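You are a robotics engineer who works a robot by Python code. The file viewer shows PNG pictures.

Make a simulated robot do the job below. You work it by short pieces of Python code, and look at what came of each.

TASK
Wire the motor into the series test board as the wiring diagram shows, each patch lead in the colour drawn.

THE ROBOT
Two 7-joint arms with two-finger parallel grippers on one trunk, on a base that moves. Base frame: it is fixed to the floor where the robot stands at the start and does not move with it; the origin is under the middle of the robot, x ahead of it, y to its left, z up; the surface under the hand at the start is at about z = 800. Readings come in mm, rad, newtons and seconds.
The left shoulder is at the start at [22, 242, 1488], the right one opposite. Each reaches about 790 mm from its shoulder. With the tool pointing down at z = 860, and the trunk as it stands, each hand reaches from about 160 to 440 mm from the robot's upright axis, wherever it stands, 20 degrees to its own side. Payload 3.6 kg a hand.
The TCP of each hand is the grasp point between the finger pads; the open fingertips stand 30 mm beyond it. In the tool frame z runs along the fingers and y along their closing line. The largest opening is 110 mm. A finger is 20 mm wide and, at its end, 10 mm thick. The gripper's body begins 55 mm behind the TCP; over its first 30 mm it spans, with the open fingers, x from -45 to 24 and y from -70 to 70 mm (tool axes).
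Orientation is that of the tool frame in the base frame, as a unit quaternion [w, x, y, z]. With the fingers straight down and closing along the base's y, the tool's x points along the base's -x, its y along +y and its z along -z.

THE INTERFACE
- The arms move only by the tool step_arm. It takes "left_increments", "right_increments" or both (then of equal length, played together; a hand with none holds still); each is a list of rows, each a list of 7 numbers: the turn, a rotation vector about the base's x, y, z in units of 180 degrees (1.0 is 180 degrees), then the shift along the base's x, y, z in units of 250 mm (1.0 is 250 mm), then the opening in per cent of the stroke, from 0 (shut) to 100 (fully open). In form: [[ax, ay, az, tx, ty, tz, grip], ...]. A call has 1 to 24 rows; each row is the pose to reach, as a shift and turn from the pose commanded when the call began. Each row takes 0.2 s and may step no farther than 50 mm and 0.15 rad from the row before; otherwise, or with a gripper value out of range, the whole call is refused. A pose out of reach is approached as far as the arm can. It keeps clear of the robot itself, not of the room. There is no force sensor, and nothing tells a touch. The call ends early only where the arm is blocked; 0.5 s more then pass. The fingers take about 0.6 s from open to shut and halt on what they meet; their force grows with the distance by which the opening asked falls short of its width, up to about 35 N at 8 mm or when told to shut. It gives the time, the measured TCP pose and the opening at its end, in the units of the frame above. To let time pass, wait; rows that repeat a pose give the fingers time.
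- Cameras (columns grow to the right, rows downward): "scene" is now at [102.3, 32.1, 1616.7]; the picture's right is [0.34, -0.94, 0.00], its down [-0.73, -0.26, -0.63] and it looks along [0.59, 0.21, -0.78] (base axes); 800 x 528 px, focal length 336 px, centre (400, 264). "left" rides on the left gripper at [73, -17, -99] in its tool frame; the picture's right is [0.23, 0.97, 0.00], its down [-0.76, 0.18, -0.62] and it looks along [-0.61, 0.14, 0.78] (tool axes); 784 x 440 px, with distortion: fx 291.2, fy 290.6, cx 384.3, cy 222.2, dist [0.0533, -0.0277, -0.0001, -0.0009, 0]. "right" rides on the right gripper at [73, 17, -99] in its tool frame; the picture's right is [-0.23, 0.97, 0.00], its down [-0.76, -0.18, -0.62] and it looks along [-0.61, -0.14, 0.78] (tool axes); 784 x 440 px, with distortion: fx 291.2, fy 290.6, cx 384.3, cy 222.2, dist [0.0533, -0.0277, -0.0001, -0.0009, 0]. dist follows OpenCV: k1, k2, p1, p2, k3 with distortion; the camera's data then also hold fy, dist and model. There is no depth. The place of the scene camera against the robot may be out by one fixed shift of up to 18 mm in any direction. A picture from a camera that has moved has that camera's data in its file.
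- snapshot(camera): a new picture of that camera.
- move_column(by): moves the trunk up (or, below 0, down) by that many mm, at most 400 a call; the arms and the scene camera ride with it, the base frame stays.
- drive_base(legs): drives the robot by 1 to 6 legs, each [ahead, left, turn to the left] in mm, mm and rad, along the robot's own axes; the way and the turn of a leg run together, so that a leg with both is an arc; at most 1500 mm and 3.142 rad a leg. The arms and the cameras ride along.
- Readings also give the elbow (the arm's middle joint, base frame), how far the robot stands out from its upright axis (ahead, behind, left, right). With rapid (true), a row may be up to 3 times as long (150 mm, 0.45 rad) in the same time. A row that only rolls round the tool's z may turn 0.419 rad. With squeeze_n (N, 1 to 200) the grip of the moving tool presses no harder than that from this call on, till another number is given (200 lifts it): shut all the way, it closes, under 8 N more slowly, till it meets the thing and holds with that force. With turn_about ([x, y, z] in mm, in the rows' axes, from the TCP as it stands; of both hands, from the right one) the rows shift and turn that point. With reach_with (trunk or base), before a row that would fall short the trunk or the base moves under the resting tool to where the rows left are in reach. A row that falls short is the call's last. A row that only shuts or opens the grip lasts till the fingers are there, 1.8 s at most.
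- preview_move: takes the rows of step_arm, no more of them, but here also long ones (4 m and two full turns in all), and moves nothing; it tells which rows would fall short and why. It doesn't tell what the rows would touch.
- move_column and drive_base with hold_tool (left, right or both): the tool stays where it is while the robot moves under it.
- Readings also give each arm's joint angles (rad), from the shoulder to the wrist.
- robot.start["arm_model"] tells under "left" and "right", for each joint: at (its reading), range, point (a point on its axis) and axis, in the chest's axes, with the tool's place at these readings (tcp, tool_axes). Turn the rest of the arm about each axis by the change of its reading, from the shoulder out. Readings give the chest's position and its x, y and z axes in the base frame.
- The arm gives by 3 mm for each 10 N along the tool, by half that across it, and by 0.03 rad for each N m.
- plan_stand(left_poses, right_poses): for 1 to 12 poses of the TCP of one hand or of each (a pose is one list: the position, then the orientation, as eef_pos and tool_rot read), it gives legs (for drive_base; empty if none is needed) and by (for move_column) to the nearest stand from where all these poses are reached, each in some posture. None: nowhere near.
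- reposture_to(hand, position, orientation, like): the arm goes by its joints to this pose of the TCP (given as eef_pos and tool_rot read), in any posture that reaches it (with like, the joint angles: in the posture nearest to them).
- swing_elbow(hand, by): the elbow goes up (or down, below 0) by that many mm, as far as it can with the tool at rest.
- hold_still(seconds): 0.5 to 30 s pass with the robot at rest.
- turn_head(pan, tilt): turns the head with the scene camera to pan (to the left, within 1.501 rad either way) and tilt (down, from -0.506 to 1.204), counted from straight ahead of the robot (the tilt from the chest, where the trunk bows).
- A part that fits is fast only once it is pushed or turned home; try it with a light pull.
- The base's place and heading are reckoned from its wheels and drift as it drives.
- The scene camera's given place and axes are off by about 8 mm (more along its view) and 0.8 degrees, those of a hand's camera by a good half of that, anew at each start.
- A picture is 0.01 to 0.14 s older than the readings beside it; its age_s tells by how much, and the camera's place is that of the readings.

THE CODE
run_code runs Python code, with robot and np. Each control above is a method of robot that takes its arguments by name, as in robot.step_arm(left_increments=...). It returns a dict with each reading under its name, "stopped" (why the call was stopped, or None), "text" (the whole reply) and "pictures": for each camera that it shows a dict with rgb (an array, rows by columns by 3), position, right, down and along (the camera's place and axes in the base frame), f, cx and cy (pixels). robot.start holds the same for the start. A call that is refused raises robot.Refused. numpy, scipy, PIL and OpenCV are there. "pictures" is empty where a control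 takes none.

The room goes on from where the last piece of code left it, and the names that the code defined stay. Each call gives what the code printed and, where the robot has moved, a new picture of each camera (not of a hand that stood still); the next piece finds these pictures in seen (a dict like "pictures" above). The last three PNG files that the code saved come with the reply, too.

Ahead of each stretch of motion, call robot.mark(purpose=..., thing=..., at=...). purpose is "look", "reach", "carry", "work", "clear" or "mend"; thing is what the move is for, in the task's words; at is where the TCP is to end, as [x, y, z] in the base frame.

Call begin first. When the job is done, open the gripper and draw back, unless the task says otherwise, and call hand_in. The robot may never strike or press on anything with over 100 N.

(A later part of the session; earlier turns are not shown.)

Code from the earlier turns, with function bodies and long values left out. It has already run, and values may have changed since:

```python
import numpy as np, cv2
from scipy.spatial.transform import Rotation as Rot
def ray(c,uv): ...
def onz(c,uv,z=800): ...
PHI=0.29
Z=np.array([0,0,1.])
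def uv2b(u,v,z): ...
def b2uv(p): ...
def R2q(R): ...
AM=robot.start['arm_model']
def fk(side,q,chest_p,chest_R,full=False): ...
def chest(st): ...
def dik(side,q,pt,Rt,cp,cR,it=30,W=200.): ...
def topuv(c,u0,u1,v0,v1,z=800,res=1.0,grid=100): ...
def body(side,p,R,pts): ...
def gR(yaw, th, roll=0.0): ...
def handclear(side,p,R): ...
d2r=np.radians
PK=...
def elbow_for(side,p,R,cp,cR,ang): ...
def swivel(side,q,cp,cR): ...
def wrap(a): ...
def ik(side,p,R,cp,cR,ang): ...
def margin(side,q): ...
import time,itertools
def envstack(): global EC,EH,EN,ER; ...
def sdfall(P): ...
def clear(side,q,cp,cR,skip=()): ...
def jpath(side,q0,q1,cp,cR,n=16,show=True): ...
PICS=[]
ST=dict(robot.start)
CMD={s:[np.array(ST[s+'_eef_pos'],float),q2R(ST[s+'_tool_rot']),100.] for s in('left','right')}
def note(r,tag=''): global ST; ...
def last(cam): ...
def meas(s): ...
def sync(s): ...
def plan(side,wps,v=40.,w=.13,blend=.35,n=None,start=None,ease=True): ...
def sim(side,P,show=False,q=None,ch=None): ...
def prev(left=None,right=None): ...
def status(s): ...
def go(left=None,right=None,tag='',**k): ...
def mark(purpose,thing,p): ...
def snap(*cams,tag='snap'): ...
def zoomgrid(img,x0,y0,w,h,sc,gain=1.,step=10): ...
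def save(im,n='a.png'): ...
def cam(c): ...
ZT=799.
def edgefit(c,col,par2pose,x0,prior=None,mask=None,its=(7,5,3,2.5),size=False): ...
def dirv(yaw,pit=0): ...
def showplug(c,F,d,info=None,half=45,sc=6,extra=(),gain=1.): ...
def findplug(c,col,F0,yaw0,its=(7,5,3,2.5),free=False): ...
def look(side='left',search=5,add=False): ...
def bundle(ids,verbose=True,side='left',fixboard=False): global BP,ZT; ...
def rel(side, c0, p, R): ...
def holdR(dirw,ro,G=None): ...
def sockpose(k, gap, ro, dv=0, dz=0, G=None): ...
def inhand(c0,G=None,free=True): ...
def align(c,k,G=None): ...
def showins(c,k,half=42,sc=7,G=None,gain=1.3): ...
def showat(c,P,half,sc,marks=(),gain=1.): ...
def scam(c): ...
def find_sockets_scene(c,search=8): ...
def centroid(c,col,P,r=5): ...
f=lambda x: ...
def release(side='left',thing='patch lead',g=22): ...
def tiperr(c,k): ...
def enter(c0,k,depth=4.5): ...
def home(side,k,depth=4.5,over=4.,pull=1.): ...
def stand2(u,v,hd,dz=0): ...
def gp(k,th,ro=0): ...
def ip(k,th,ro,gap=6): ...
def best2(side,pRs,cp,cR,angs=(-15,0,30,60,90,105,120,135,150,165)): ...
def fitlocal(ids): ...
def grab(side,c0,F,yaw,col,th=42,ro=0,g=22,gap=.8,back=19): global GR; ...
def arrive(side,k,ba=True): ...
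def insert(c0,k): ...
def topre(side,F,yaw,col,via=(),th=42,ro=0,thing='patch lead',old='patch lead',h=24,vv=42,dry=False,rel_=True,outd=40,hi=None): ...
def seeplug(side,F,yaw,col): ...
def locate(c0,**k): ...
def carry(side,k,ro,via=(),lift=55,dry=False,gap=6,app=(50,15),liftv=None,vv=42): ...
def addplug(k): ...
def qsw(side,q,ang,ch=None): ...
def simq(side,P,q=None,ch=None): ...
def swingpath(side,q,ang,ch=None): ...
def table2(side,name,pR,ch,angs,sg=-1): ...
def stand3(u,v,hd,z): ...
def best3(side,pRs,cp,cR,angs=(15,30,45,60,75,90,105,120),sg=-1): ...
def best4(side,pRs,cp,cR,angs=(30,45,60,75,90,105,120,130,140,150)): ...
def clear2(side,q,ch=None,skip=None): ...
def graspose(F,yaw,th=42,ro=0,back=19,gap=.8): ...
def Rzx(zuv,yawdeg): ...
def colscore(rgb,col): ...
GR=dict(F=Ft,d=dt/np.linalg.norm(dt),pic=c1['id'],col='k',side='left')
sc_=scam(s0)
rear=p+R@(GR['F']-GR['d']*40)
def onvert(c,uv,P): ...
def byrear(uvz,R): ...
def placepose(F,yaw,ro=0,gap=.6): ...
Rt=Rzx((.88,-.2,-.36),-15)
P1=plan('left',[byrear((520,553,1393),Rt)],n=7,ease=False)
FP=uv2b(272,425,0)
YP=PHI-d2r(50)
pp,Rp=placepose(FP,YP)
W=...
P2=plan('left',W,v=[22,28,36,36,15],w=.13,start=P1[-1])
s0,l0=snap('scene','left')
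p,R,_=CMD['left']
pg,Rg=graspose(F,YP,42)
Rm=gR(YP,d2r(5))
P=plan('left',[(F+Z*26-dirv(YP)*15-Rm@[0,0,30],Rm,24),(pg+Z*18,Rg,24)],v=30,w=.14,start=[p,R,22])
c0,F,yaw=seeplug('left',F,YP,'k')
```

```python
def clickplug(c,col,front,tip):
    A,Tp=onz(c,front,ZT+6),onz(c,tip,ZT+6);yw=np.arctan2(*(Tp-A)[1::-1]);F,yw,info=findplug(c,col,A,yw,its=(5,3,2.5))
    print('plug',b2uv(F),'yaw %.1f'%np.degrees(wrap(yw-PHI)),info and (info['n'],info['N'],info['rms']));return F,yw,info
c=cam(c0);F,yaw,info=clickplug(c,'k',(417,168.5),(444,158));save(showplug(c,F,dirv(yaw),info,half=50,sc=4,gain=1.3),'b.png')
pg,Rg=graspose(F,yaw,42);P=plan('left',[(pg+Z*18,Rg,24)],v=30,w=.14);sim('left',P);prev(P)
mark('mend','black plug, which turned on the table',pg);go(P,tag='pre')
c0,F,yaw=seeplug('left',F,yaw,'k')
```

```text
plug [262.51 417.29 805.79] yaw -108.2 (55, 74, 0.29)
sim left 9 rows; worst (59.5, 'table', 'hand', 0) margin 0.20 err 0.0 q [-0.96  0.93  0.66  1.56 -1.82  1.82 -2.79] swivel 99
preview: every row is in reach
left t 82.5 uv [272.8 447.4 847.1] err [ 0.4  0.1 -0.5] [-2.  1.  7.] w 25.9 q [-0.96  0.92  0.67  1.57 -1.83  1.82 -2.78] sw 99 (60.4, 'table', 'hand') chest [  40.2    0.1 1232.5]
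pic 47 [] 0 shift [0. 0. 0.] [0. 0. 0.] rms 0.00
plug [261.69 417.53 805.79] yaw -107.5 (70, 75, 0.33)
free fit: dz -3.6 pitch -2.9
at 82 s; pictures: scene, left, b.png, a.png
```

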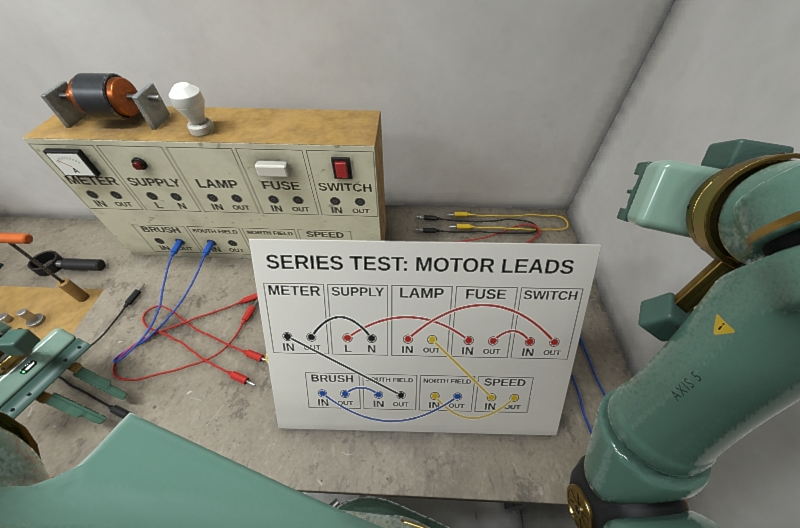

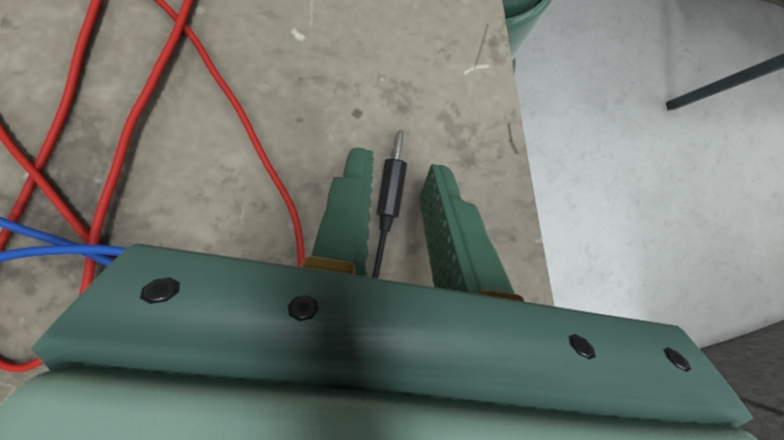

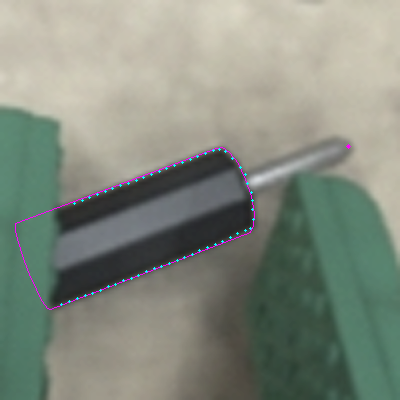

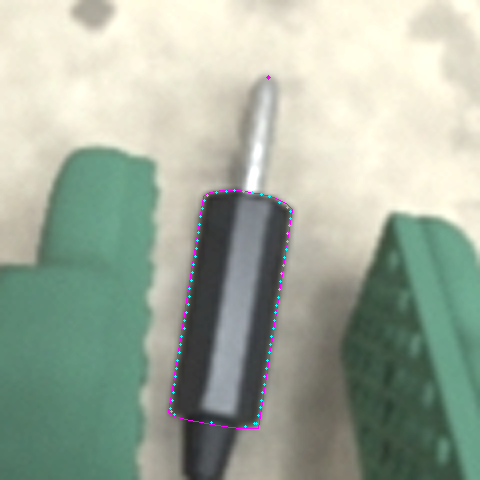

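```python
c0=grab('left',c0,F,yaw,'k');import shutil;shutil.copy('a.png','b.png')
if 10<ST['left_width']<12: c0=carry('left','SO',20,via=[(uv2b(370,410,950),gR(PHI-d2r(45),d2r(42),d2r(12)))],lift=70,app=(45,25))
```

```text
left t 83.7 uv [271.6 445.4 829.2] err [ 1.2 -1.9 -0.7] [-2. -3.  2.] w 10.7 q [-0.91  0.92  0.61  1.52 -1.83  1.78 -2.79] sw 99 (41.9, 'table', 'hand') chest [  40.2    0.1 1232.5]
pic 47 [] 19 shift [ 0.52 -0.49  0.05] [-0.23 -0.19 -0.23]
pic 48 [] 11 shift [-0.52  0.49 -0.06] [0.16 0.12 0.24]
plug moved [ 0.44 -0.83  0.  ] in tool [ 7.28  0.01 37.93] [0.74 0.   0.67] (24, 0.54) corner over table 0.3
sim left 20 rows; worst (18.0, 'plugSI', 'hand', 19) margin 0.07 err 0.0 q [-0.13  0.41  0.6   1.84 -2.65  1.33 -0.39] swivel 33
preview: every row is in reach
left t 88.2 uv [532.1 365.1 871.8] err [-1.9  0.2  0.1] [ 1. -1.  2.] w 10.7 q [-0.14  0.42  0.59  1.85 -2.64  1.31 -0.37] sw 34 (19.7, 'plugSI', 'hand') chest [  39.2    0.9 1233.5]
['SO', 'NO'] 2
tip: gap 6.91 dv 0.12 dz -0.21 | yaw 0.0 pitch 0.0 deg
in hand [-0.09 -0.09 -0.01 -0.17  0.01] at grasp [ 0.06 -0.04 -0.02 -0.15  0.01]
at 88 s; pictures: scene, left, b.png, a.png
```

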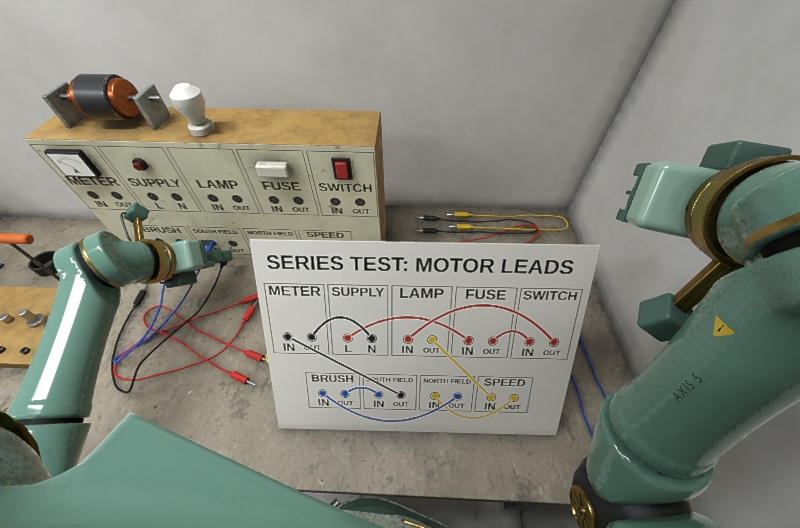

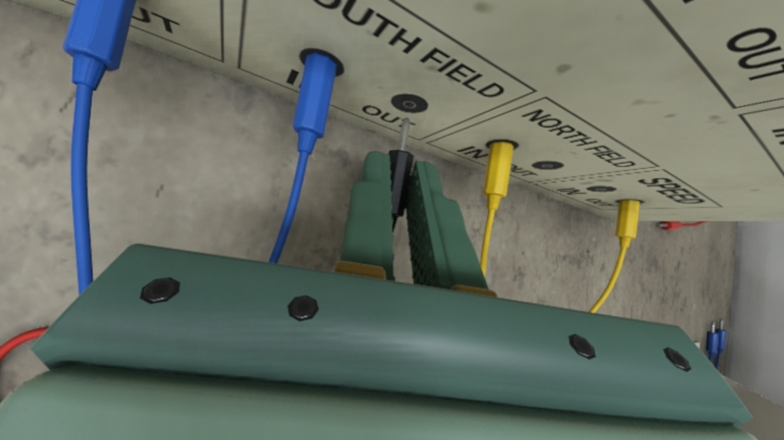

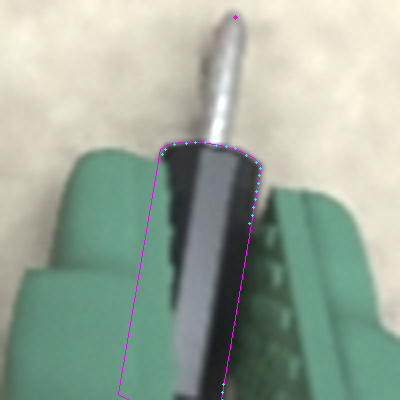

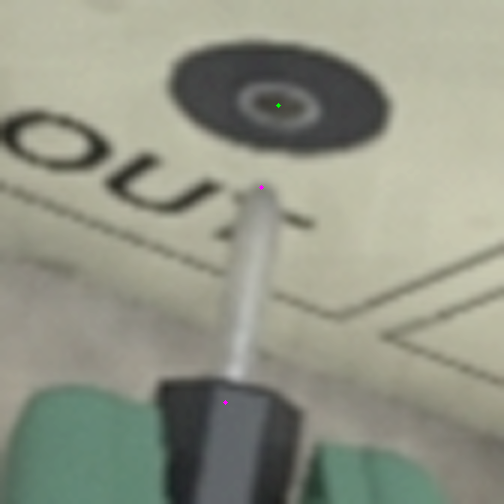

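```python
c0=insert(c0,'SO')
```

```text
left t 89.3 uv [544.8 365.2 871.7] err [-0.8  0.7 -0.2] [ 2.  2. -0.] w 10.7 q [-0.1   0.44  0.57  1.8  -2.64  1.31 -0.38] sw 33 (12.3, 'plugSI', 'hand') chest [  38.9    0.6 1233.5]
pic 50 [] 2 shift [ 0.53 -0.7  -0.12] [-0.33 -0.22 -0.26] rms 0.50
tip: gap -5.21 dv 0.02 dz -0.80 | yaw -0.1 pitch 0.0 deg
in hand [-0.1  -0.08 -0.01 -0.16  0.01]
left t 90.5 uv [558.  363.6 871.4] err [-4.4 -2.3 -0.5] [-4.  9. -1.] w 10.7 q [-0.06  0.46  0.55  1.76 -2.65  1.31 -0.36] sw 33 (9.5, 'plugSI', 'hand') chest [  36.9   -0.  1232.9]
pic 51 [] 1 shift [-0.35  0.78  0.09] [0.34 0.16 0.08] rms 0.52
tip: gap -18.45 dv 0.11 dz -0.62 | yaw -0.1 pitch -0.5 deg
left t 91.1 uv [557.8 363.6 871.1] err [ 0.2 -0.9 -0.8] [-0.  3. -1.] w 10.7 q [-0.07  0.46  0.55  1.76 -2.65  1.31 -0.37] sw 33 (10.7, 'plugSI', 'hand') chest [  39.9    0.2 1234. ]
pic 52 [] 1 shift [-0.09  0.27  0.04] [0.14 0.04 0.01] rms 0.17
tip: gap -18.42 dv 0.08 dz -0.36 | yaw -0.0 pitch -0.1 deg
in hand [ 0.83 -0.09  0.03  0.1   0.  ]
at 91 s; pictures: scene, left, a.png
```

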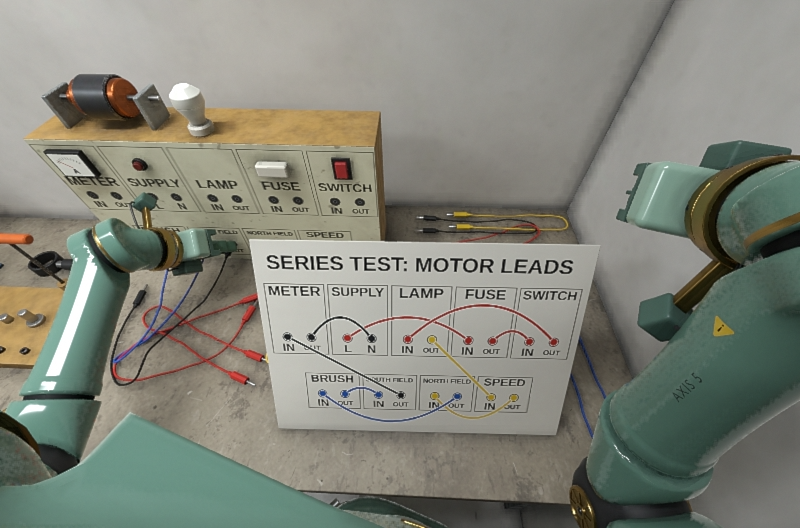

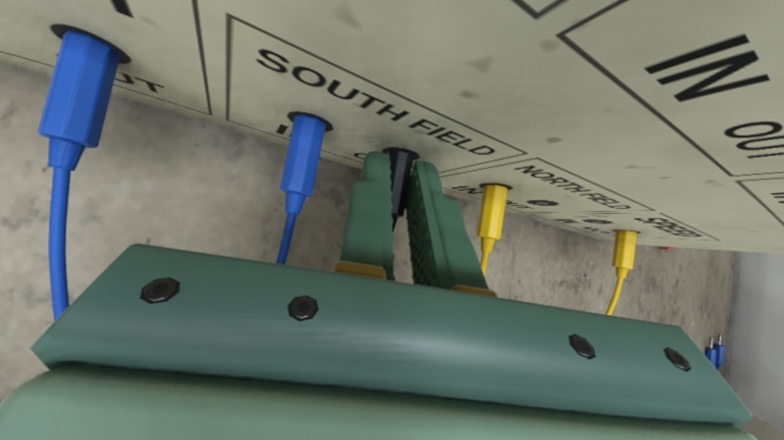

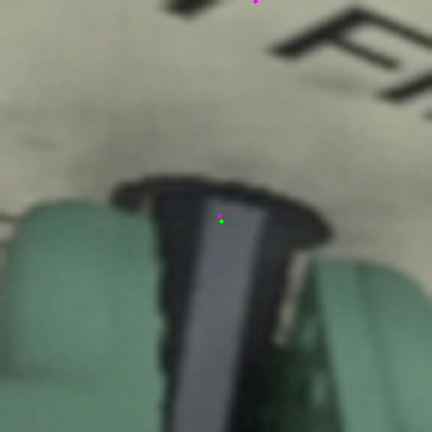

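```python
addplug('SO')
def best5(side,pRs,cp,cR,angs,cond):
    best=(-99,);ip_=[i for i,k in enumerate(EN) if not k.startswith('plug')]
    for tag,(p,R) in pRs:
        S=cR@np.array(AM[side]['point'][1])+cp;W=p-R[:,2]*190;d=np.linalg.norm(W-S)
        if d>590:continue
        for a in angs:
            E=elbow_for(side,p,R,cp,cR,a);P,r,nm=body(side,p,R,np.array([S,S,S,E,E,W,W]));c=min(25,(sdfall(P)[ip_]-r).min())
            if c>best[0]+.5 and c>-8:
                for q in ik(side,p,R,cp,cR,a):
                    if cond(q) and margin(side,q)>.2 and c>best[0]+.5:best=(round(c),tag,a,round(d))
    return '%d%s@%d/%d'%best if best[0]>-99 else 'x'
pos=lambda q:q[5]>0 and q[4]<.5 and q[1]<1.45
for hd,v,u in((22,40,15),(22,90,15),(30,40,15),(30,90,15),(38,40,15),(38,90,15)):
    cp,cR=stand2(u,v,PHI+d2r(hd));s=[]
    for k,th,ros in(('BI',42,(0,-15)),('NO',42,(25,40)),('PI',42,(45,55)),('MI',42,(0,-20)),('LO',42,(20,)),('FI',42,(25,))): s.append(k+':'+best5('left',[('(%d)'%ro,ip(k,th,ro,20)) for ro in ros],cp,cR,(30,45,60,75,90),pos))
    s.append('|')
    for k in('Y2b','K2b','R3b'): s.append(k+':'+best5('right',[('(%d,%d)'%(th,ro),gp(k,th,ro)) for th in(33,15) for ro in(0,8)],cp,cR,(75,90,105,120,135),pos))
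    s.append('B2:'+best5('right',[('(%d)'%th,gp('B2b',th,5)) for th in(15,30)],cp,cR,(30,45,60,75,90),lambda q:True))
    for k,th,ros in(('LO',33,(0,-15)),('N',33,(-15,-30)),('WO',33,(0,))): s.append(k+':'+best5('right',[('(%d)'%ro,ip(k,th,ro)) for ro in ros],cp,cR,(90,105,120,135),pos))
    print(hd,v,*s)
```

```text
22 40 BI:25(0)@60/513 NO:25(40)@30/488 PI:25(45)@30/490 MI:25(0)@45/502 LO:25(20)@60/430 FI:25(25)@75/427 | Y2b:25(33,8)@120/580 K2b:25(33,0)@135/581 R3b:25(33,0)@120/528 B2:11(30)@45/344 LO:25(-15)@105/503 N:x WO:25(0)@120/375
22 90 BI:25(0)@75/494 NO:25(40)@30/484 PI:25(45)@30/492 MI:25(0)@60/477 LO:25(20)@75/425 FI:25(25)@90/428 | Y2b:25(15,8)@120/565 K2b:25(33,0)@135/583 R3b:25(33,0)@120/533 B2:7(15)@45/386 LO:25(-15)@105/462 N:20(-15)@105/552 WO:25(0)@120/345
30 40 BI:25(0)@45/544 NO:25(25)@60/504 PI:25(45)@30/519 MI:25(0)@45/534 LO:25(20)@60/464 FI:25(25)@60/461 | Y2b:25(33,8)@105/561 K2b:25(33,0)@120/557 R3b:25(33,0)@120/506 B2:11(30)@60/340 LO:25(-15)@105/470 N:20(-15)@105/564 WO:25(0)@120/341
30 90 BI:25(0)@60/525 NO:25(25)@90/503 PI:25(45)@30/520 MI:25(0)@60/510 LO:25(20)@75/459 FI:25(25)@75/461 | Y2b:25(33,8)@135/573 K2b:25(33,0)@120/562 R3b:25(33,0)@120/515 B2:8(15)@60/382 LO:25(-15)@120/429 N:20(-15)@105/520 WO:x
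38 40 BI:25(0)@45/576 NO:25(25)@45/534 PI:25(45)@30/548 MI:25(0)@45/568 LO:25(20)@60/498 FI:25(25)@60/493 | Y2b:25(33,8)@105/546 K2b:25(33,0)@105/539 R3b:25(33,0)@120/490 B2:9(30)@75/343 LO:25(-15)@120/436 N:20(-15)@105/531 WO:x
38 90 BI:25(0)@60/557 NO:25(25)@60/532 PI:25(45)@30/548 MI:25(0)@45/544 LO:25(20)@60/491 FI:25(25)@60/492 | Y2b:25(33,8)@120/561 K2b:25(33,0)@120/546 R3b:25(15,0)@105/467 B2:11(30)@75/375 LO:25(-15)@120/396 N:20(-15)@105/487 WO:x
at 91 s; pictures: none, as the robot has not moved
```

```python
CH2=stand2(15,50,PHI+d2r(30))
def gpose(F,yaw,th,ro=0,typ='B',gap=.8):
    # th>0: wrist behind the plug. typ A: camera on the cable's side
    if typ=='B':return graspose(F,yaw,th,ro,back=19 if th>0 else 8,gap=gap)
    return graspose(F,yaw+np.pi,-th,-ro,back=-19 if th>0 else -8,gap=gap)
def PF(k): u,v,y=PK[k];return uv2b(u,v,ZT+6)+dirv(PHI+d2r(y))*15,PHI+d2r(y)
def opts(side,name,pR,ch,angs):
    print(name,'hand',handclear(side,*pR)[0])
    for a in angs:
        qs=[q for q in ik(side,*pR,*ch,a) if q[1]<1.5]
        if qs:print('   ',a,qs[0][:4],*[q[4:] for q in qs],clear(side,qs[0],*ch))
for k,th,ro in(('B2a',35,-10),('B2b',35,4),('B2b',25,2)):
    for typ in 'AB': opts('right','%s %s %d'%(k,typ,th),gpose(*PF(k),th,ro,typ),CH2,(30,60,90))
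for u,v,y in((255,300,-90),(255,300,-45),(270,330,0)):
    for typ in 'AB': opts('right','lay %d %s'%(y,typ),gpose(uv2b(u,v,ZT+6),PHI+d2r(y),30,0,typ),CH2,(90,120))
```

```text
B2a A 35 hand (12, 'card')
    30 [-0.34 -0.05  1.06  2.1 ] [ 1.25 -1.58  0.05] [-2.83  1.58  2.26] (12.1, 'card', 'hand')
    60 [-0.69  0.21  0.79  2.1 ] [ 1.19 -1.15  0.24] [-2.58  1.15  2.76] (12.1, 'card', 'hand')
    90 [-0.99  0.55  0.62  2.1 ] [ 0.99 -0.72  0.55] [-2.53  0.72 -2.96] (-49.3, 'wallr', 'upper')
B2a B 35 hand (19, 'card')
    30 [-0.34 -0.05  1.06  2.1 ] [ 1.25 -1.58 -3.09] [-2.83  1.58 -0.88] (19.0, 'card', 'wrist')
    60 [-0.69  0.21  0.79  2.1 ] [ 1.19 -1.15 -2.9 ] [-2.58  1.15 -0.38] (19.0, 'card', 'wrist')
    90 [-0.99  0.55  0.62  2.1 ] [ 0.99 -0.72 -2.59] [-2.53  0.72  0.18] (-49.3, 'wallr', 'upper')
B2b A 35 hand (18, 'card')
    30 [-0.34 -0.05  1.05  2.11] [ 1.03 -1.48 -0.09] [-2.96  1.48  2.2 ] (18.2, 'card', 'wrist')
    60 [-0.69  0.21  0.79  2.11] [ 0.95 -1.13  0.22] [-2.8   1.13  2.74] (18.2, 'card', 'wrist')
    90 [-0.99  0.55  0.62  2.11] [ 0.73 -0.82  0.65] [-2.84  0.82 -2.91] (-49.6, 'wallr', 'upper')
B2b B 35 hand (18, 'card')
    30 [-0.34 -0.05  1.05  2.11] [ 1.03 -1.48  3.05] [-2.96  1.48 -0.94] (18.2, 'card', 'wrist')
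    60 [-0.69  0.21  0.79  2.11] [ 0.95 -1.13 -2.92] [-2.8   1.13 -0.4 ] (18.2, 'card', 'wrist')
    90 [-0.99  0.55  0.62  2.11] [ 0.73 -0.82 -2.49] [-2.84  0.82  0.23] (-49.6, 'wallr', 'upper')
B2b A 25 hand (19, 'card')
    30 [-0.31  0.07  1.01  2.08] [ 1.09 -1.76  0.16] [-3.14  1.76  2.22] (15.9, 'card', 'fore')
    60 [-0.66  0.35  0.78  2.08] [ 1.09 -1.4   0.41] [-2.85  1.4   2.75] (12.7, 'wallr', 'upper')
    90 [-0.99  0.68  0.65  2.08] [ 0.99 -1.03  0.7 ] [-2.7   1.03 -3.  ] (-65.6, 'wallr', 'upper')
B2b B 25 hand (19, 'card')
    30 [-0.31  0.07  1.01  2.08] [ 1.09 -1.76 -2.98] [-3.14  1.76 -0.92] (15.9, 'card', 'fore')
    60 [-0.66  0.35  0.78  2.08] [ 1.09 -1.4  -2.73] [-2.85  1.4  -0.39] (12.7, 'wallr', 'upper')
    90 [-0.99  0.68  0.65  2.08] [ 0.99 -1.03 -2.45] [-2.7   1.03  0.15] (-65.6, 'wallr', 'upper')
lay -90 A hand (45, 'table')
lay -90 B hand (45, 'table')
lay -45 A hand (45, 'table')
lay -45 B hand (45, 'table')
lay 0 A hand (45, 'table')
lay 0 B hand (45, 'table')
at 91 s; pictures: none, as the robot has not moved
```

```python
def layscan(ch,u,v,zs=(ZT+6,)):
    best=(-99,)
    for lean,az in[(0,0)]+[(l,a) for l in(20,35) for a in range(0,360,45)]:
        z=-Z*np.cos(d2r(lean))-dirv(PHI+d2r(az))*np.sin(d2r(lean));x=np.cross(np.cross(z,dirv(PHI+d2r(az+180))),z);x/=np.linalg.norm(x);R=np.array([x,np.cross(z,x),z]).T
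        p=uv2b(u,v,ZT+6)-z*24
        for a in(60,75,90,105,120,135):
            for q in ik('right',p,R,*ch,a):
                rg=np.array(AM['right']['range']);m=min((q-rg[:,0])[:4].min(),(rg[:,1]-q)[:4].min(),2.86-abs(q[5]))
                if m>.12:
                    c=clear('right',q,*ch,skip=['table']+[k for k in EN if k.startswith('plug')])[0]
                    if c>best[0]:best=(round(c),lean,az,a)
                break
    return best
for hd,vv in((30,50),(38,70)):
    ch=stand2(15,vv,PHI+d2r(hd));print(hd,vv)
    for u in(480,400,320,250): print(u,[(v,)+layscan(ch,u,v) for v in(240,300,360)])
```

```text
30 50
480 [(240, 23, 35, 270, 105), (300, 22, 35, 270, 120), (360, 12, 35, 270, 120)]
400 [(240, 27, 35, 315, 120), (300, 20, 35, 315, 120), (360, 2, 35, 315, 120)]
320 [(240, 8, 20, 90, 120), (300, 26, 20, 225, 120), (360, 14, 0, 0, 105)]
250 [(240, 31, 20, 180, 105), (300, 33, 20, 270, 120), (360, 24, 35, 270, 120)]
38 70
480 [(240, 28, 20, 270, 105), (300, 35, 35, 270, 105), (360, 34, 0, 0, 135)]
400 [(240, 28, 35, 315, 120), (300, 28, 35, 315, 105), (360, 35, 0, 0, 135)]
320 [(240, 33, 35, 135, 120), (300, 40, 20, 135, 120), (360, 56, 0, 0, 135)]
250 [(240, 48, 20, 135, 120), (300, 66, 0, 0, 135), (360, 63, 20, 225, 120)]
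at 91 s; pictures: none, as the robot has not moved
```

```python
HD2=PHI+d2r(38);CH2=stand2(15,65,HD2)
p,R,_=CMD['left'];park=(uv2b(330,590,1040),gR(PHI-d2r(50),d2r(45),d2r(10)),24)
PLp=plan('left',[(p-R[:,2]*50,R,22),park],v=[25,40],start=[p,R,22]);ql=sim('left',PLp)
cp,cR=chest(ST);pr,Rr,_=CMD['right'];Sh=cR@np.array(AM['right']['point'][1])+cp
Rup=Rot.from_rotvec(-cR[:,1]*.62).as_matrix()
PRp=plan('right',[(Sh+Rot.from_rotvec(-cR[:,1]*a).as_matrix()@(pr+[40*a/.62,0,0]-Sh),Rot.from_rotvec(-cR[:,1]*a).as_matrix()@Rr,24) for a in(.31,.62)],n=len(PLp));qr=sim('right',PRp)
print(clear2('right',qr))
q=ql.copy()
for t in np.linspace(0,1,9):
    ch=stand2(15*t,65*t,HD2*t);q,e=dik('left',q,park[0],park[1],*ch);print('%.2f'%t,q,round(e,1),clear('left',q,*ch),clear('right',qr,*ch))
prev(PLp,PRp)
# B2 pick and lay-down on the '+' posture
opts('right','B2a',gpose(*PF('B2a'),33,-10),CH2,(30,45,60,75))
for u,v,y in((240,240,-90),(240,240,-70),(250,260,-50)): opts('right','lay %d'%y,gpose(uv2b(u,v,ZT+6),PHI+d2r(y),33),CH2,(90,105,120,135))
for y in(-140,-110,-80,-50,-20): opts('left','pick %d'%y,gpose(uv2b(250,260,ZT+6),PHI+d2r(y),42),CH2,(45,75))
```

```text
sim left 11 rows; worst (12.8, 'button', 'hand', 0) margin 0.09 err 0.0 q [-1.06  0.9   1.4   1.29 -1.78  2.12 -2.1 ] swivel 75
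sim right 11 rows; worst (82.0, 'card', 'upper', 6) margin 0.10 err 0.0 q [ 1.28 -0.23 -0.31  2.28  1.82  2.48  2.25] swivel 14
hand wallr 108; wrist wallr 137; fore wallr 100; upper wallr 88
0.00 [-1.06  0.89  1.41  1.29 -1.78  2.13 -2.1 ] 0.0 (165.7, 'thandle', 'hand') (88.0, 'card', 'upper')
0.12 [-0.93  1.01  1.28  1.38 -1.76  2.05 -1.97] 0.0 (165.7, 'thandle', 'hand') (61.1, 'card', 'upper')
0.25 [-0.78  1.14  1.08  1.43 -1.7   1.95 -1.85] 0.0 (165.7, 'thandle', 'hand') (40.2, 'card', 'upper')
0.38 [-0.6   1.31  0.79  1.44 -1.54  1.79 -1.76] 0.0 (165.7, 'thandle', 'hand') (25.6, 'card', 'upper')
0.50 [-0.49  1.64  0.35  1.43 -1.07  1.48 -1.79] 0.0 (165.7, 'thandle', 'hand') (16.9, 'card', 'upper')
0.62 [-0.79  1.96  0.41  1.38 -0.68  1.33 -1.92] 0.0 (165.7, 'thandle', 'hand') (12.7, 'card', 'upper')
0.75 [-0.97  2.17  0.53  1.31 -0.56  1.31 -1.96] 0.0 (165.7, 'thandle', 'hand') (11.2, 'card', 'upper')
0.88 [-1.09  2.37  0.63  1.21 -0.5   1.33 -1.98] 0.0 (165.7, 'thandle', 'hand') (11.0, 'card', 'upper')
1.00 [-1.13  2.55  0.67  1.09 -0.45  1.39 -2.01] 21.6 (174.9, 'thandle', 'hand') (11.9, 'card', 'upper')
preview: every row is in reach
B2a hand (19, 'card')
    30 [-0.31 -0.1   1.34  2.04] [ 1.38 -1.72  3.13] [-2.82  1.72 -1.07] (13.8, 'card', 'fore')
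    45 [-0.51 -0.03  1.17  2.04] [ 1.37 -1.49 -3.1 ] [-2.63  1.49 -0.82] (18.4, 'card', 'wrist')
    60 [-0.7   0.07  1.03  2.04] [ 1.36 -1.25 -3.05] [-2.48  1.25 -0.6 ] (18.4, 'card', 'wrist')
    75 [-0.88  0.19  0.9   2.04] [ 1.32 -1.01 -2.98] [-2.36  1.01 -0.38] (18.4, 'card', 'wrist')
lay -90 hand (44, 'table')
    90 [ 1.28 -0.17 -1.93  1.27] [ 2.29 -2.05  1.3 ] [-2.23  2.05  3.06] (-15.2, 'card', 'upper')
    105 [ 1.42 -0.23 -2.12  1.27] [ 2.38 -1.82  1.16] [-1.91  1.82 -3.13] (16.3, 'card', 'fore')
    120 [ 1.54 -0.32 -2.3   1.27] [ 2.51 -1.62  1.02] [-1.6   1.62 -3.09] (44.3, 'table', 'hand')
lay -70 hand (44, 'table')
    90 [ 1.28 -0.23 -1.97  1.32] [ 2.22 -2.14  1.15] [-2.4   2.14  2.81] (-3.4, 'card', 'upper')
    105 [ 1.42 -0.31 -2.15  1.32] [ 2.29 -1.9   1.01] [-2.07  1.9   2.94] (27.4, 'card', 'upper')
    120 [ 1.55 -0.4  -2.32  1.32] [ 2.39 -1.68  0.88] [-1.76  1.68  3.01] (44.3, 'table', 'hand')
lay -50 hand (44, 'table')
    90 [ 1.27 -0.29 -2.    1.32] [ 2.11 -2.21  0.93] [-2.6   2.21  2.51] (9.4, 'card', 'upper')
    105 [ 1.41 -0.37 -2.17  1.32] [ 2.17 -1.96  0.81] [-2.25  1.96  2.67] (37.9, 'card', 'upper')
pick -140 hand (42, 'table')
    45 [ 0.84  0.06 -1.11  1.18] [ 2.27 -2.49  2.05] [-2.82  2.49 -3.04] (41.5, 'table', 'hand')
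    75 [ 1.11  0.12 -1.58  1.18] [ 2.38 -1.99  1.74] [-2.07  1.99 -2.71] (41.4, 'table', 'hand')
pick -110 hand (42, 'table')
    45 [ 0.7   0.29 -1.    1.48] [ 2.06 -2.06  2.19] [-2.47  2.06 -2.34] (41.5, 'table', 'hand')
    75 [ 1.04  0.39 -1.52  1.48] [ 2.21 -1.56  1.96] [-1.85  1.56 -2.1 ] (41.5, 'table', 'hand')
pick -80 hand (42, 'table')
    45 [ 0.49  0.47 -0.9   1.79] [ 1.76 -1.64  2.42] [-2.36  1.64 -1.7 ] (41.5, 'table', 'hand')
    75 [ 0.92  0.62 -1.47  1.79] [ 1.86 -1.12  2.31] [-1.89  1.12 -1.44] (41.5, 'table', 'hand')
pick -50 hand (42, 'table')
    45 [ 0.29  0.6  -0.88  2.05] [ 1.27 -1.24  2.84] [-2.55  1.24 -0.99] (41.6, 'table', 'hand')
    75 [ 0.81  0.76 -1.52  2.05] [ 1.15 -0.79  3.06] [-2.4   0.79 -0.49] (41.6, 'table', 'hand')
pick -20 hand (42, 'table')
    45 [ 0.3   0.67 -1.17  2.21] [ 0.51 -1.09 -2.53] [3.06 1.09 0.02] (41.6, 'table', 'hand')
    75 [ 0.89  0.71 -1.82  2.21] [ 0.31 -1.02 -1.94] [2.91 1.02 0.66] (41.6, 'table', 'hand')
at 91 s; pictures: scene
```

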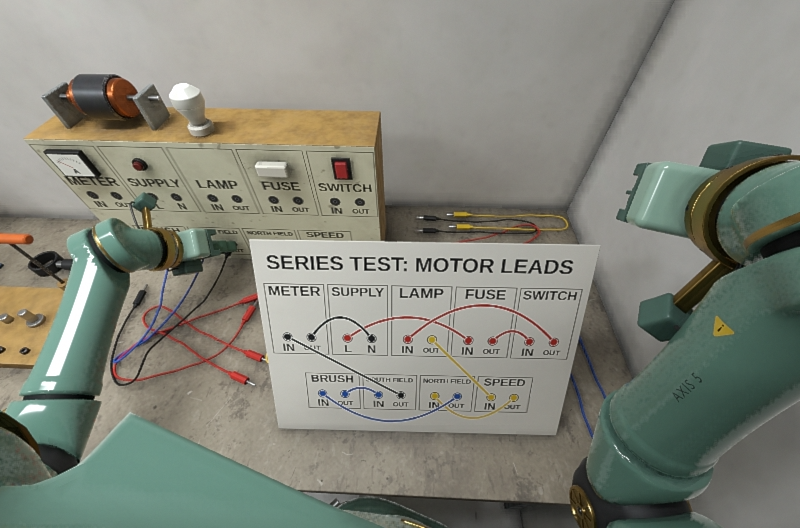

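```python
ax0=np.array([-1.5,-1,0])
for i,uvs in((26,((748,35),(715,62),(683,88),(640,120),(617,143),(560,178))),(33,((738,35),(668,90),(606,145),(537,195))),(46,((700,95),(620,165),(590,200),(735,78),(760,243),(700,255)))):
    c=cam(PICS[i])
    for uv in uvs:
        P_=onvert(c,uv,ax0);print(i,uv,'r %.0f z %.0f'%(np.linalg.norm((P_-ax0)[:2]),P_[2]),end=' | ')
    print()
def bestm(side,pRs,ch,angs,cond,cmin=15):
    best=None;sk=['table']+[k for k in EN if k.startswith('plug')]
    for tag,pR in pRs:
        for a in angs:
            for q in ik(side,*pR,*ch,a):
                if cond(q) and q[3]>.45:
                    c=clear(side,q,*ch,skip=sk)[0];m=margin(side,q);s=min(c/100,m)
                    if best is None or s>best[0]:best=(s,'c%d m%.2f %s@%d e%.1f'%(c,m,tag,a,q[3]))
    return best[1] if best else 'x'
for hd,v,u in((38,65,40),(38,130,40),(44,100,45),(44,150,45)):
    ch=stand2(u,v,PHI+d2r(hd));print(hd,v,u)
    print('  L',*[k+':'+bestm('left',[('(%d)'%ro,ip(k,42,ro,-18)) for ro in ros],ch,(30,45,60,75,90),pos) for k,ros in(('BI',(0,)),('NO',(25,)),('PI',(45,)),('MI',(0,)))],sep=' | ')
    print('  R',*[k+':'+bestm('right',[('(%d,%d)'%(th,ro),gpose(*PF(k),th,ro)) for th,ro in o_],ch,(45,60,75,90,105,120,135),pos) for k,o_ in(('B2a',((33,-10),)),('Y2b',((15,8),(30,8))),('K2b',((33,5),)),('R3b',((33,0),)))],sep=' | ')
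    print('  R',*['lay%d:'%y+bestm('right',[('',gpose(uv2b(245,245,ZT+6),PHI+d2r(y),30))],ch,(90,105,120,135),pos) for y in(-90,-60)],*[k+':'+bestm('right',[('(%d)'%ro,ip(k,33,ro,0)) for ro in ros],ch,(90,105,120,135),pos) for k,ros in(('N',(-15,)),('FO',(0,)),('WI',(0,)))],sep=' | ')
```

```text
26 (748, 35) r 76 z 752 | 26 (715, 62) r 87 z 718 | 26 (683, 88) r 98 z 684 | 26 (640, 120) r 115 z 630 | 26 (617, 143) r 134 z 594 | 26 (560, 178) r 161 z 484 | 
33 (738, 35) r 76 z 757 | 33 (668, 90) r 96 z 687 | 33 (606, 145) r 132 z 602 | 33 (537, 195) r 179 z 463 | 
46 (700, 95) r 96 z 630 | 46 (620, 165) r 29 z 482 | 46 (590, 200) r 28 z 401 | 46 (735, 78) r 100 z 672 | 46 (760, 243) r 116 z 663 | 46 (700, 255) r 134 z 598 | 
38 65 40
  L | BI:c3 m0.55 (0)@90 e0.8 | NO:c18 m0.28 (25)@45 e1.1 | PI:c18 m0.29 (45)@60 e1.0 | MI:c16 m0.67 (0)@90 e0.9
  R | B2a:c18 m0.24 (33,-10)@45 e2.1 | Y2b:c29 m1.11 (15,8)@105 e1.4 | K2b:c41 m0.88 (33,5)@120 e1.3 | R3b:c17 m0.93 (33,0)@105 e1.5
  R | lay-90:c44 m0.01 @120 e1.3 | lay-60:c25 m0.04 @105 e1.4 | N:c13 m0.28 (-15)@105 e1.4 | FO:c25 m0.32 (0)@120 e2.1 | WI:c25 m0.20 (0)@120 e2.3
38 130 40
  L | BI:c3 m0.42 (0)@75 e1.0 | NO:c18 m0.25 (25)@60 e1.1 | PI:c18 m0.17 (45)@60 e0.9 | MI:c16 m0.55 (0)@75 e1.1
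  R | B2a:c18 m0.45 (33,-10)@60 e1.9 | Y2b:c27 m0.83 (30,8)@120 e1.1 | K2b:c41 m1.05 (33,5)@120 e1.3 | R3b:c35 m0.58 (33,0)@120 e1.4
  R | lay-90:c18 m0.19 @105 e1.6 | lay-60:c81 m-0.04 @120 e1.7 | N:c13 m0.19 (-15)@105 e1.7 | FO:c25 m0.21 (0)@120 e2.3 | WI:c25 m0.02 (0)@120 e2.4
44 100 45
  L | BI:c3 m0.35 (0)@90 e0.7 | NO:c18 m0.17 (25)@75 e0.9 | PI:c18 m0.09 (45)@60 e0.8 | MI:c16 m0.49 (0)@75 e0.8
  R | B2a:c18 m0.31 (33,-10)@60 e1.9 | Y2b:c29 m0.50 (15,8)@105 e1.4 | K2b:c41 m0.68 (33,5)@120 e1.4 | R3b:c13 m0.32 (33,0)@105 e1.5
  R | lay-90:c61 m0.21 @120 e1.6 | lay-60:c81 m-0.03 @120 e1.6 | N:c13 m0.18 (-15)@105 e1.7 | FO:c25 m0.18 (0)@120 e2.3 | WI:c25 m-0.06 (0)@105 e2.5
44 150 45
  L | BI:c3 m0.36 (0)@75 e0.9 | NO:c18 m0.08 (25)@60 e0.9 | PI:x | MI:c16 m0.49 (0)@75 e1.0
  R | B2a:c18 m0.26 (33,-10)@75 e1.8 | Y2b:c27 m0.45 (30,8)@120 e1.0 | K2b:c41 m0.43 (33,5)@120 e1.3 | R3b:c31 m0.04 (33,0)@120 e1.4
  R | lay-90:c43 m0.37 @105 e1.8 | lay-60:c81 m0.11 @120 e1.8 | N:c13 m0.32 (-15)@120 e1.9 | FO:c25 m0.04 (0)@120 e2.4 | WI:x
at 91 s; pictures: none, as the robot has not moved
```

```python
HD2=PHI+d2r(40);CH2=stand2(40,125,HD2);CHm=stand2(40,125,0.)
p,R,_=CMD['left'];park=(uv2b(390,400,1040),gR(PHI-d2r(50),d2r(45),d2r(10)),24)
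PLp=plan('left',[(p-R[:,2]*50,R,22),park],v=[25,40],start=[p,R,22]);ql=sim('left',PLp);qr0=np.array(ST['right_joint angles'])
for t in(0,.5,1):ch=stand2(40*t,125*t,0.);print('slide',t,clear('left',ql,*ch),clear2('right',qr0,ch))
best=[]
for w,zt,yw,sw in itertools.product(((390,-130,1400),(420,-90,1380)),(55,70),(-20,-50),(50,65)):
    Rr=gR(PHI+d2r(yw),d2r(zt));pr=uv2b(*w)+Rr[:,2]*190
    for q in ik('right',pr,Rr,*CHm,sw):
        if pos(q) and margin('right',q)>.15:
            c1=jpath('right',qr0,q,*CHm,n=20,show=False);c2=min(clear('right',q,*stand2(40,125,HD2*t)) for t in np.linspace(0,1,7));print(w,zt,yw,sw,q,c1,c2)
print([clear('left',ql,*stand2(40,125,HD2*t)) for t in np.linspace(0,1,5)])
```

```text
sim left 10 rows; worst (12.8, 'button', 'hand', 0) margin 0.22 err 0.0 q [-0.7   0.74  1.19  2.03 -1.89  1.85 -1.32] swivel 59
slide 0 (144.9, 'button', 'hand') hand card 76; wrist wallr 128; fore strut2b 113; upper wallr 89
slide 0.5 (131.1, 'meter', 'hand') hand card 74; wrist card 175; fore strut2b 84; upper strut2b 78
slide 1 (111.2, 'meter', 'hand') hand card 75; wrist card 163; fore strut2b 79; upper card 69
[(111.2, 'meter', 'hand'), (173.1, 'thandle', 'hand'), (151.6, 'pump', 'hand'), (190.2, 'pump', 'hand'), (298.0, 'pump', 'hand')]
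at 91 s; pictures: none, as the robot has not moved
```

```python
def selfclear(side,q,ch):
    p,R,pts,ax=fk(side,q,*ch,True);P,r,nm=body(side,p,R,pts);m=np.array(nm)!='upper';L=(P-ch[0])@ch[1]
    head=np.linalg.norm(L-[20,0,130],axis=1)-125-r
    qq=np.abs(L-[0,0,-130])-[130,170,170];tor=np.linalg.norm(np.maximum(qq,0),axis=1)+np.minimum(qq.max(1),0)-r
    return round(float(min(head[m].min(),tor[m].min())))
out=[]
for q1,q2,q3,q4,q5,q6,q7 in itertools.product((.9,1.2,1.5),(.3,.6),(-.6,-1.,-1.3),(1.3,1.7),(-2.3,),(1.2,),(-.3,)):
    q=np.array([q1,q2,q3,q4,q5,q6,q7]);c2=min(clear('right',q,*stand2(40,125,HD2*t)) for t in np.linspace(0,1,6))
    if c2[0]<45:continue
    c1=jpath('right',qr0,q,*CHm,n=14,show=False);sc1=min(selfclear('right',qr0*(1-t)+q*t,CHm) for t in np.linspace(0,1,10))
    p_,R_,pts,_=fk('right',q,*CH2,True);out.append((min(c1[0],c2[0]),q,c1,c2,sc1,b2uv(p_).round(),b2uv(R_[:,2]),round(swivel('right',q,*CH2))))
for o in sorted(out,key=lambda o:-o[0])[:10]:print(*o[1:])
print('B2 approach',[q for q in ik('right',*[x+d for x,d in zip(gpose(*PF('B2a'),33,-10),(uv2b(60,-10,330),0))],*CH2,70) if pos(q)])
```

```text
[ 1.5  0.3 -1.   1.7 -2.3  1.2 -0.3] (35.5, 'strut2b', 'upper') (64.7, 'card', 'upper') 17 [ 406.  527. 1249.] [-0.16  0.88 -0.45] 62
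[ 1.5  0.3 -0.6  1.3 -2.3  1.2 -0.3] (35.4, 'strut2b', 'upper') (45.9, 'wallb', 'hand') 40 [ 600.  505. 1350.] [ 0.06  0.97 -0.23] 39
[ 1.5  0.3 -0.6  1.7 -2.3  1.2 -0.3] (35.4, 'strut2b', 'upper') (58.9, 'wallr', 'upper') 40 [ 458.  477. 1413.] [-0.14  0.99 -0.08] 42
B2 approach []
at 91 s; pictures: none, as the robot has not moved
```

```python
p,R,_=CMD['left'];mark('clear','black patch lead',park[0]);go([(p,R,22)],tag='open');go(PLp,tag='park')
s0=snap('scene');save(topuv(scam(s0),150,640,130,680,z=ZT+5,res=.7,grid=50),'b.png')
def basepose(): return np.array(ST['robot x, y, heading'],float)
def ride(b0,b1):
    Rz=Rot.from_rotvec([0,0,b1[2]-b0[2]]).as_matrix()
    for s in CMD: CMD[s][0]=Rz@(CMD[s][0]-[*b0[:2],0])+[*b1[:2],0];CMD[s][1]=Rz@CMD[s][1]
def drive(legs,tag='drive'):
    b0=basepose();r=robot.drive_base(legs=[[float(x) for x in l] for l in legs]);b1=np.array(r['robot x, y, heading'],float);ride(b0,b1);note(r,tag)
    print('base',b1,b2uv([*b1[:2],0])[:2],'hd %.1f'%np.degrees(b1[2]-PHI));status('left');status('right');return r
b0=basepose();dl=Rot.from_rotvec([0,0,-b0[2]]).as_matrix()@(uv2b(40,125,0)-[*b0[:2],0]);print(dl)
mark('reach','far blue patch lead',gpose(*PF('B2a'),33,-10)[0]);r=drive([[dl[0],dl[1],0]])
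```

```text
left t 91.8 uv [557.3 363.3 870.8] err [-0.2 -1.3 -1.1] [-1.  3.  1.] w 23.8 q [-0.06  0.46  0.55  1.76 -2.65  1.31 -0.36] sw 33 (10.9, 'plugSI', 'hand') chest [  39.9    0.2 1233.9]
left t 94.4 uv [ 389.9  398.  1040.1] err [ 0.5 -1.9  0.1] [-2.  3.  4.] w 26.0 q [-0.7   0.74  1.19  2.04 -1.89  1.85 -1.3 ] sw 59 (147.1, 'button', 'hand') chest [  39.5    0.5 1232.4]
[  4.75 132.2    0.  ]
base [  4.5 134.2  -0. ] [ 42.69 127.31] hd -16.7
left t 96.2 uv [ 433.8  527.3 1039.7] err [-3.4  0.9 -0.3] [-4.  4. 11.] w 26.0 q [-0.7   0.74  1.19  2.04 -1.89  1.85 -1.3 ] sw 59 (109.6, 'meter', 'hand') chest [  45.8  136.  1231.9]
right t 96.2 uv [ 447.2 -126.9 1148.9] err [ 3.4  3.8 -1.1] [0. 1. 9.] w 27.8 q [ 0.62 -0.23 -0.37  2.42  1.57  2.73  2.03] sw -0 (65.0, 'card', 'upper') chest [  45.8  136.  1231.9]
at 96 s; pictures: scene, right, left, b.png
```

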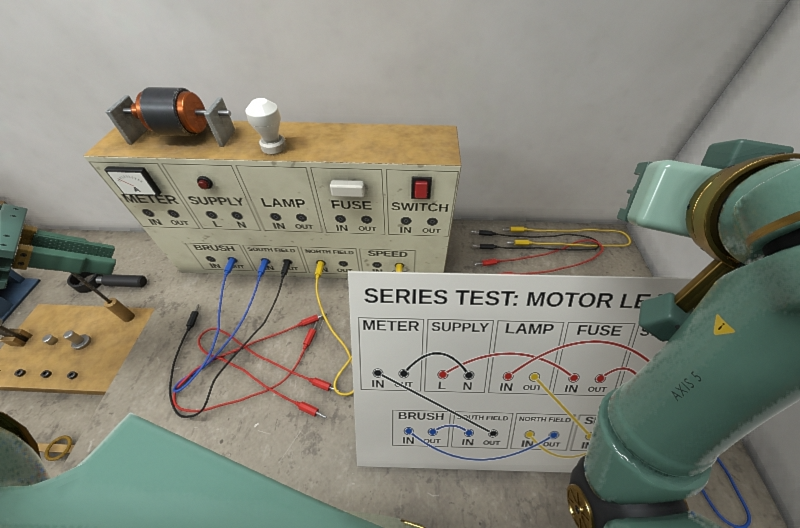

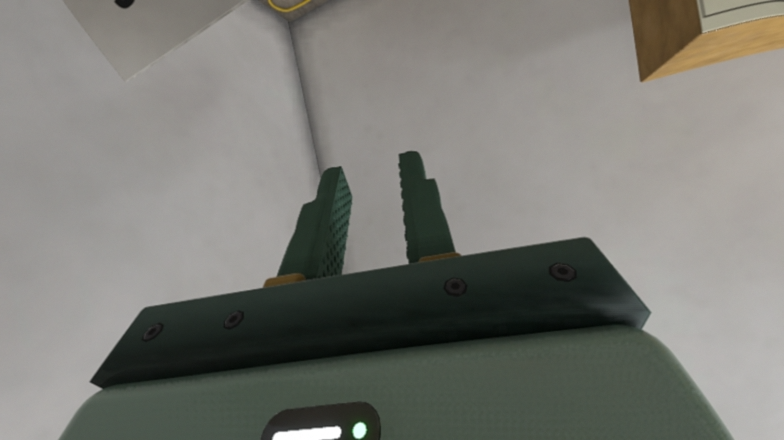

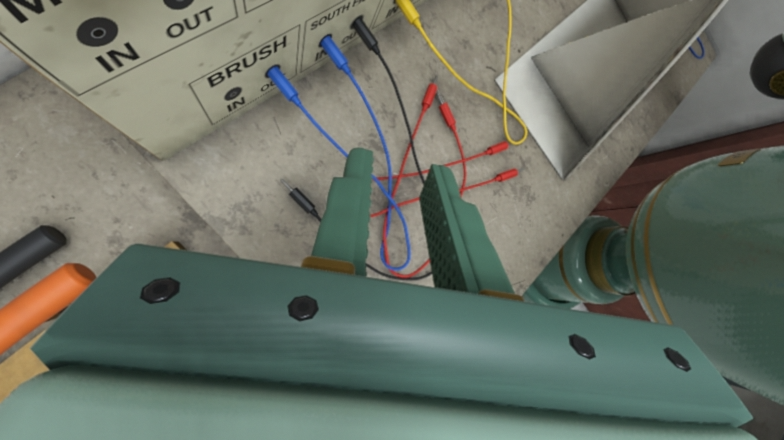

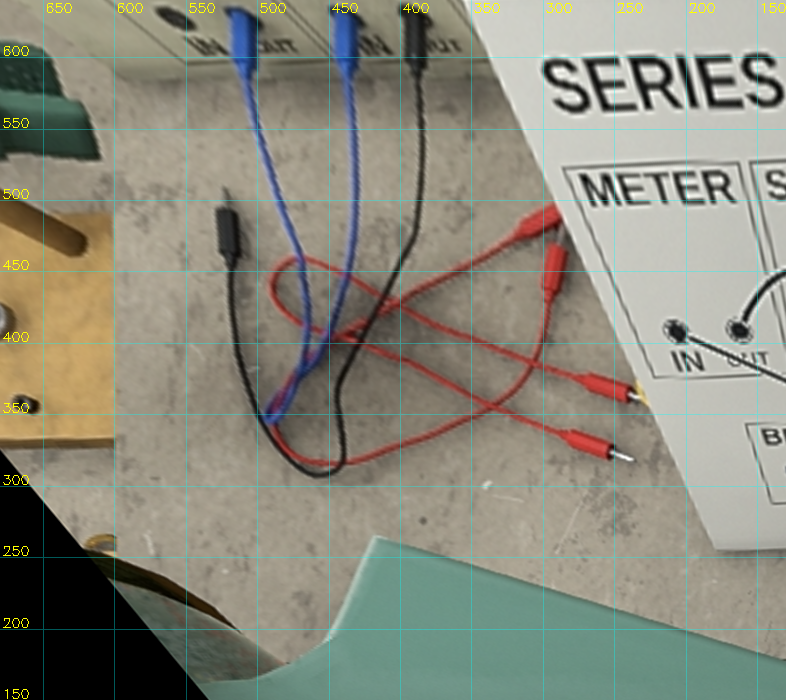

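```python
sync('left');sync('right');snap('scene','left');ch=chest(ST)
qT=np.array([1.5,.42,-.9,1.65,-2.3,1.2,-.3]);qr0=np.array(ST['right_joint angles'])
print(jpath('right',qr0,qT,*ch,n=12),[selfclear('right',qr0*(1-t)+qT*t,ch) for t in np.linspace(0,1,12)],min(clear('right',qT,*stand2(42,127,HD2*t)) for t in np.linspace(0,1,12)))
def repost(side,q,tag='repost'):
    p,R=fk(side,q,*chest(ST))
    try:r=robot.reposture_to(hand=side,position=list(map(float,toR(p))),orientation=list(map(float,R2q(DR.T@R))),like=list(map(float,q)))
    except robot.Refused as e:print('refused',e);return
    CMD[side][0]=p;CMD[side][1]=R;note(r,tag);status(side);return r
DR=np.eye(3);DT=np.zeros(3)
def toR(p): return DR.T@(p-DT)
r=repost('right',qT)
```

```text
0.00 [ 445. -126. 1150.] [ 0.79 -0.23 -0.57] (65.0, 'card', 'upper')
0.09 [ 431. -199. 1187.] [ 0.62 -0.66 -0.42] (49.0, 'strut2b', 'upper')
0.18 [ 386. -245. 1240.] [ 0.3  -0.94 -0.18] (35.3, 'strut2b', 'upper')
0.27 [ 323. -249. 1298.] [-0.12 -0.99  0.09] (32.3, 'strut2b', 'upper')
0.36 [ 261. -209. 1342.] [-0.54 -0.79  0.29] (38.9, 'strut2b', 'upper')
0.45 [ 220. -135. 1362.] [-0.84 -0.4   0.37] (51.4, 'card', 'upper')
0.55 [ 215.  -47. 1352.] [-0.96  0.09  0.28] (56.7, 'card', 'upper')
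0.64 [ 253.   30. 1321.] [-0.84  0.54  0.08] (64.6, 'card', 'upper')
0.73 [ 330.   75. 1282.] [-0.52  0.84 -0.18] (75.7, 'card', 'upper')
0.82 [ 429.   75. 1253.] [-0.07  0.92 -0.38] (68.7, 'wallr', 'upper')
0.91 [ 529.   30. 1251.] [ 0.39  0.8  -0.46] (52.2, 'wallr', 'upper')
1.00 [ 609.  -46. 1281.] [ 0.76  0.53 -0.39] (36.7, 'wallr', 'upper')
(32.3, 'strut2b', 'upper') [40, 59, 77, 95, 67, 62, 52, 36, 93, 163, 190, 198] (35.0, 'wallr', 'upper')
right t 101.1 uv [ 608.4  -45.7 1279.9] err [-0.6 -0.  -0.8] [0. 0. 1.] w 27.8 q [ 1.8   0.55 -1.35  1.65 -1.99  0.83 -0.06] sw 83 (9.5, 'wallr', 'upper') chest [  44.3  134.8 1233. ]
at 101 s; pictures: scene, right
```

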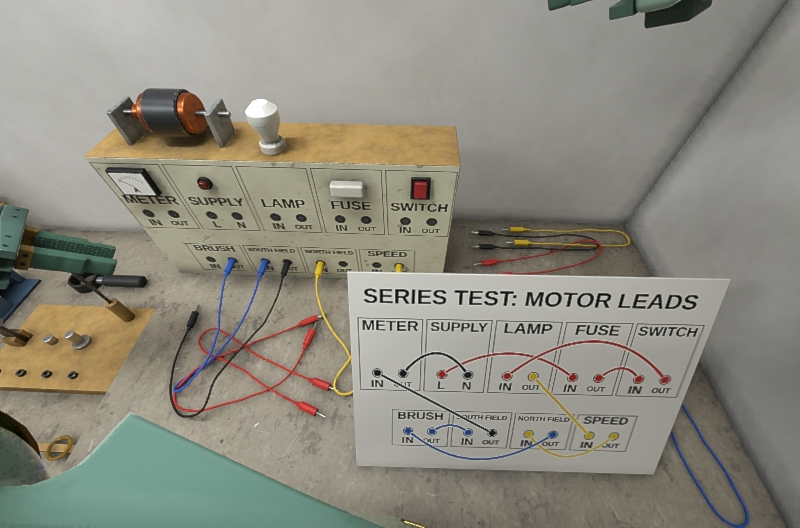

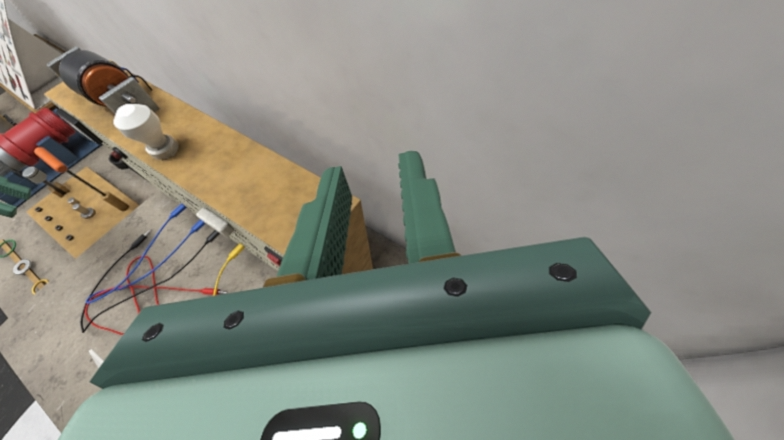

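```python
qr=np.array(ST['right_joint angles']);ql=np.array(ST['left_joint angles'])
cs_=[(clear('right',qr,*stand2(42,127,HD2*t)),clear('left',ql,*stand2(42,127,HD2*t))) for t in np.linspace(0,1,9)];print([a[0] for a,b in cs_],[b[0] for a,b in cs_])
snap('scene','right')
if min(a[0] for a,b in cs_[1:])>15:
    r=drive([[0,0,HD2]]);sync('left');sync('right')
    mark('look','the board and the leads',meas('right')[0]);note(robot.turn_head(pan=-.62,tilt=.95),'head');print(ST['head pan, tilt'],ST['stands out'])
```

```text
[8.6, 38.7, 75.4, 118.1, 120.1, 104.9, 99.7, 104.6, 116.1] [108.9, 133.0, 171.0, 166.6, 151.7, 154.7, 187.8, 235.9, 294.3]
base [  3.8  132.8    0.97] [ 41.62 126.17] hd 39.2
left t 103.9 uv [ -68.1  674.2 1040.7] err [2.5 0.5 1. ] [2. 1. 1.] w 26.0 q [-0.7   0.74  1.19  2.04 -1.89  1.84 -1.3 ] sw 59 (289.9, 'pump', 'hand') chest [  27.6  166.8 1234. ]
right t 103.9 uv [ 502.3  498.8 1281.5] err [0.  0.4 0.8] [-2. -1.  2.] w 27.8 q [ 1.81  0.55 -1.35  1.65 -1.99  0.83 -0.06] sw 83 (115.6, 'motor', 'hand') chest [  27.6  166.8 1234. ]
[-0.62, 0.949] [629.0, 318.0, 641.0, 450.0]
at 106 s; pictures: scene, right, left
```

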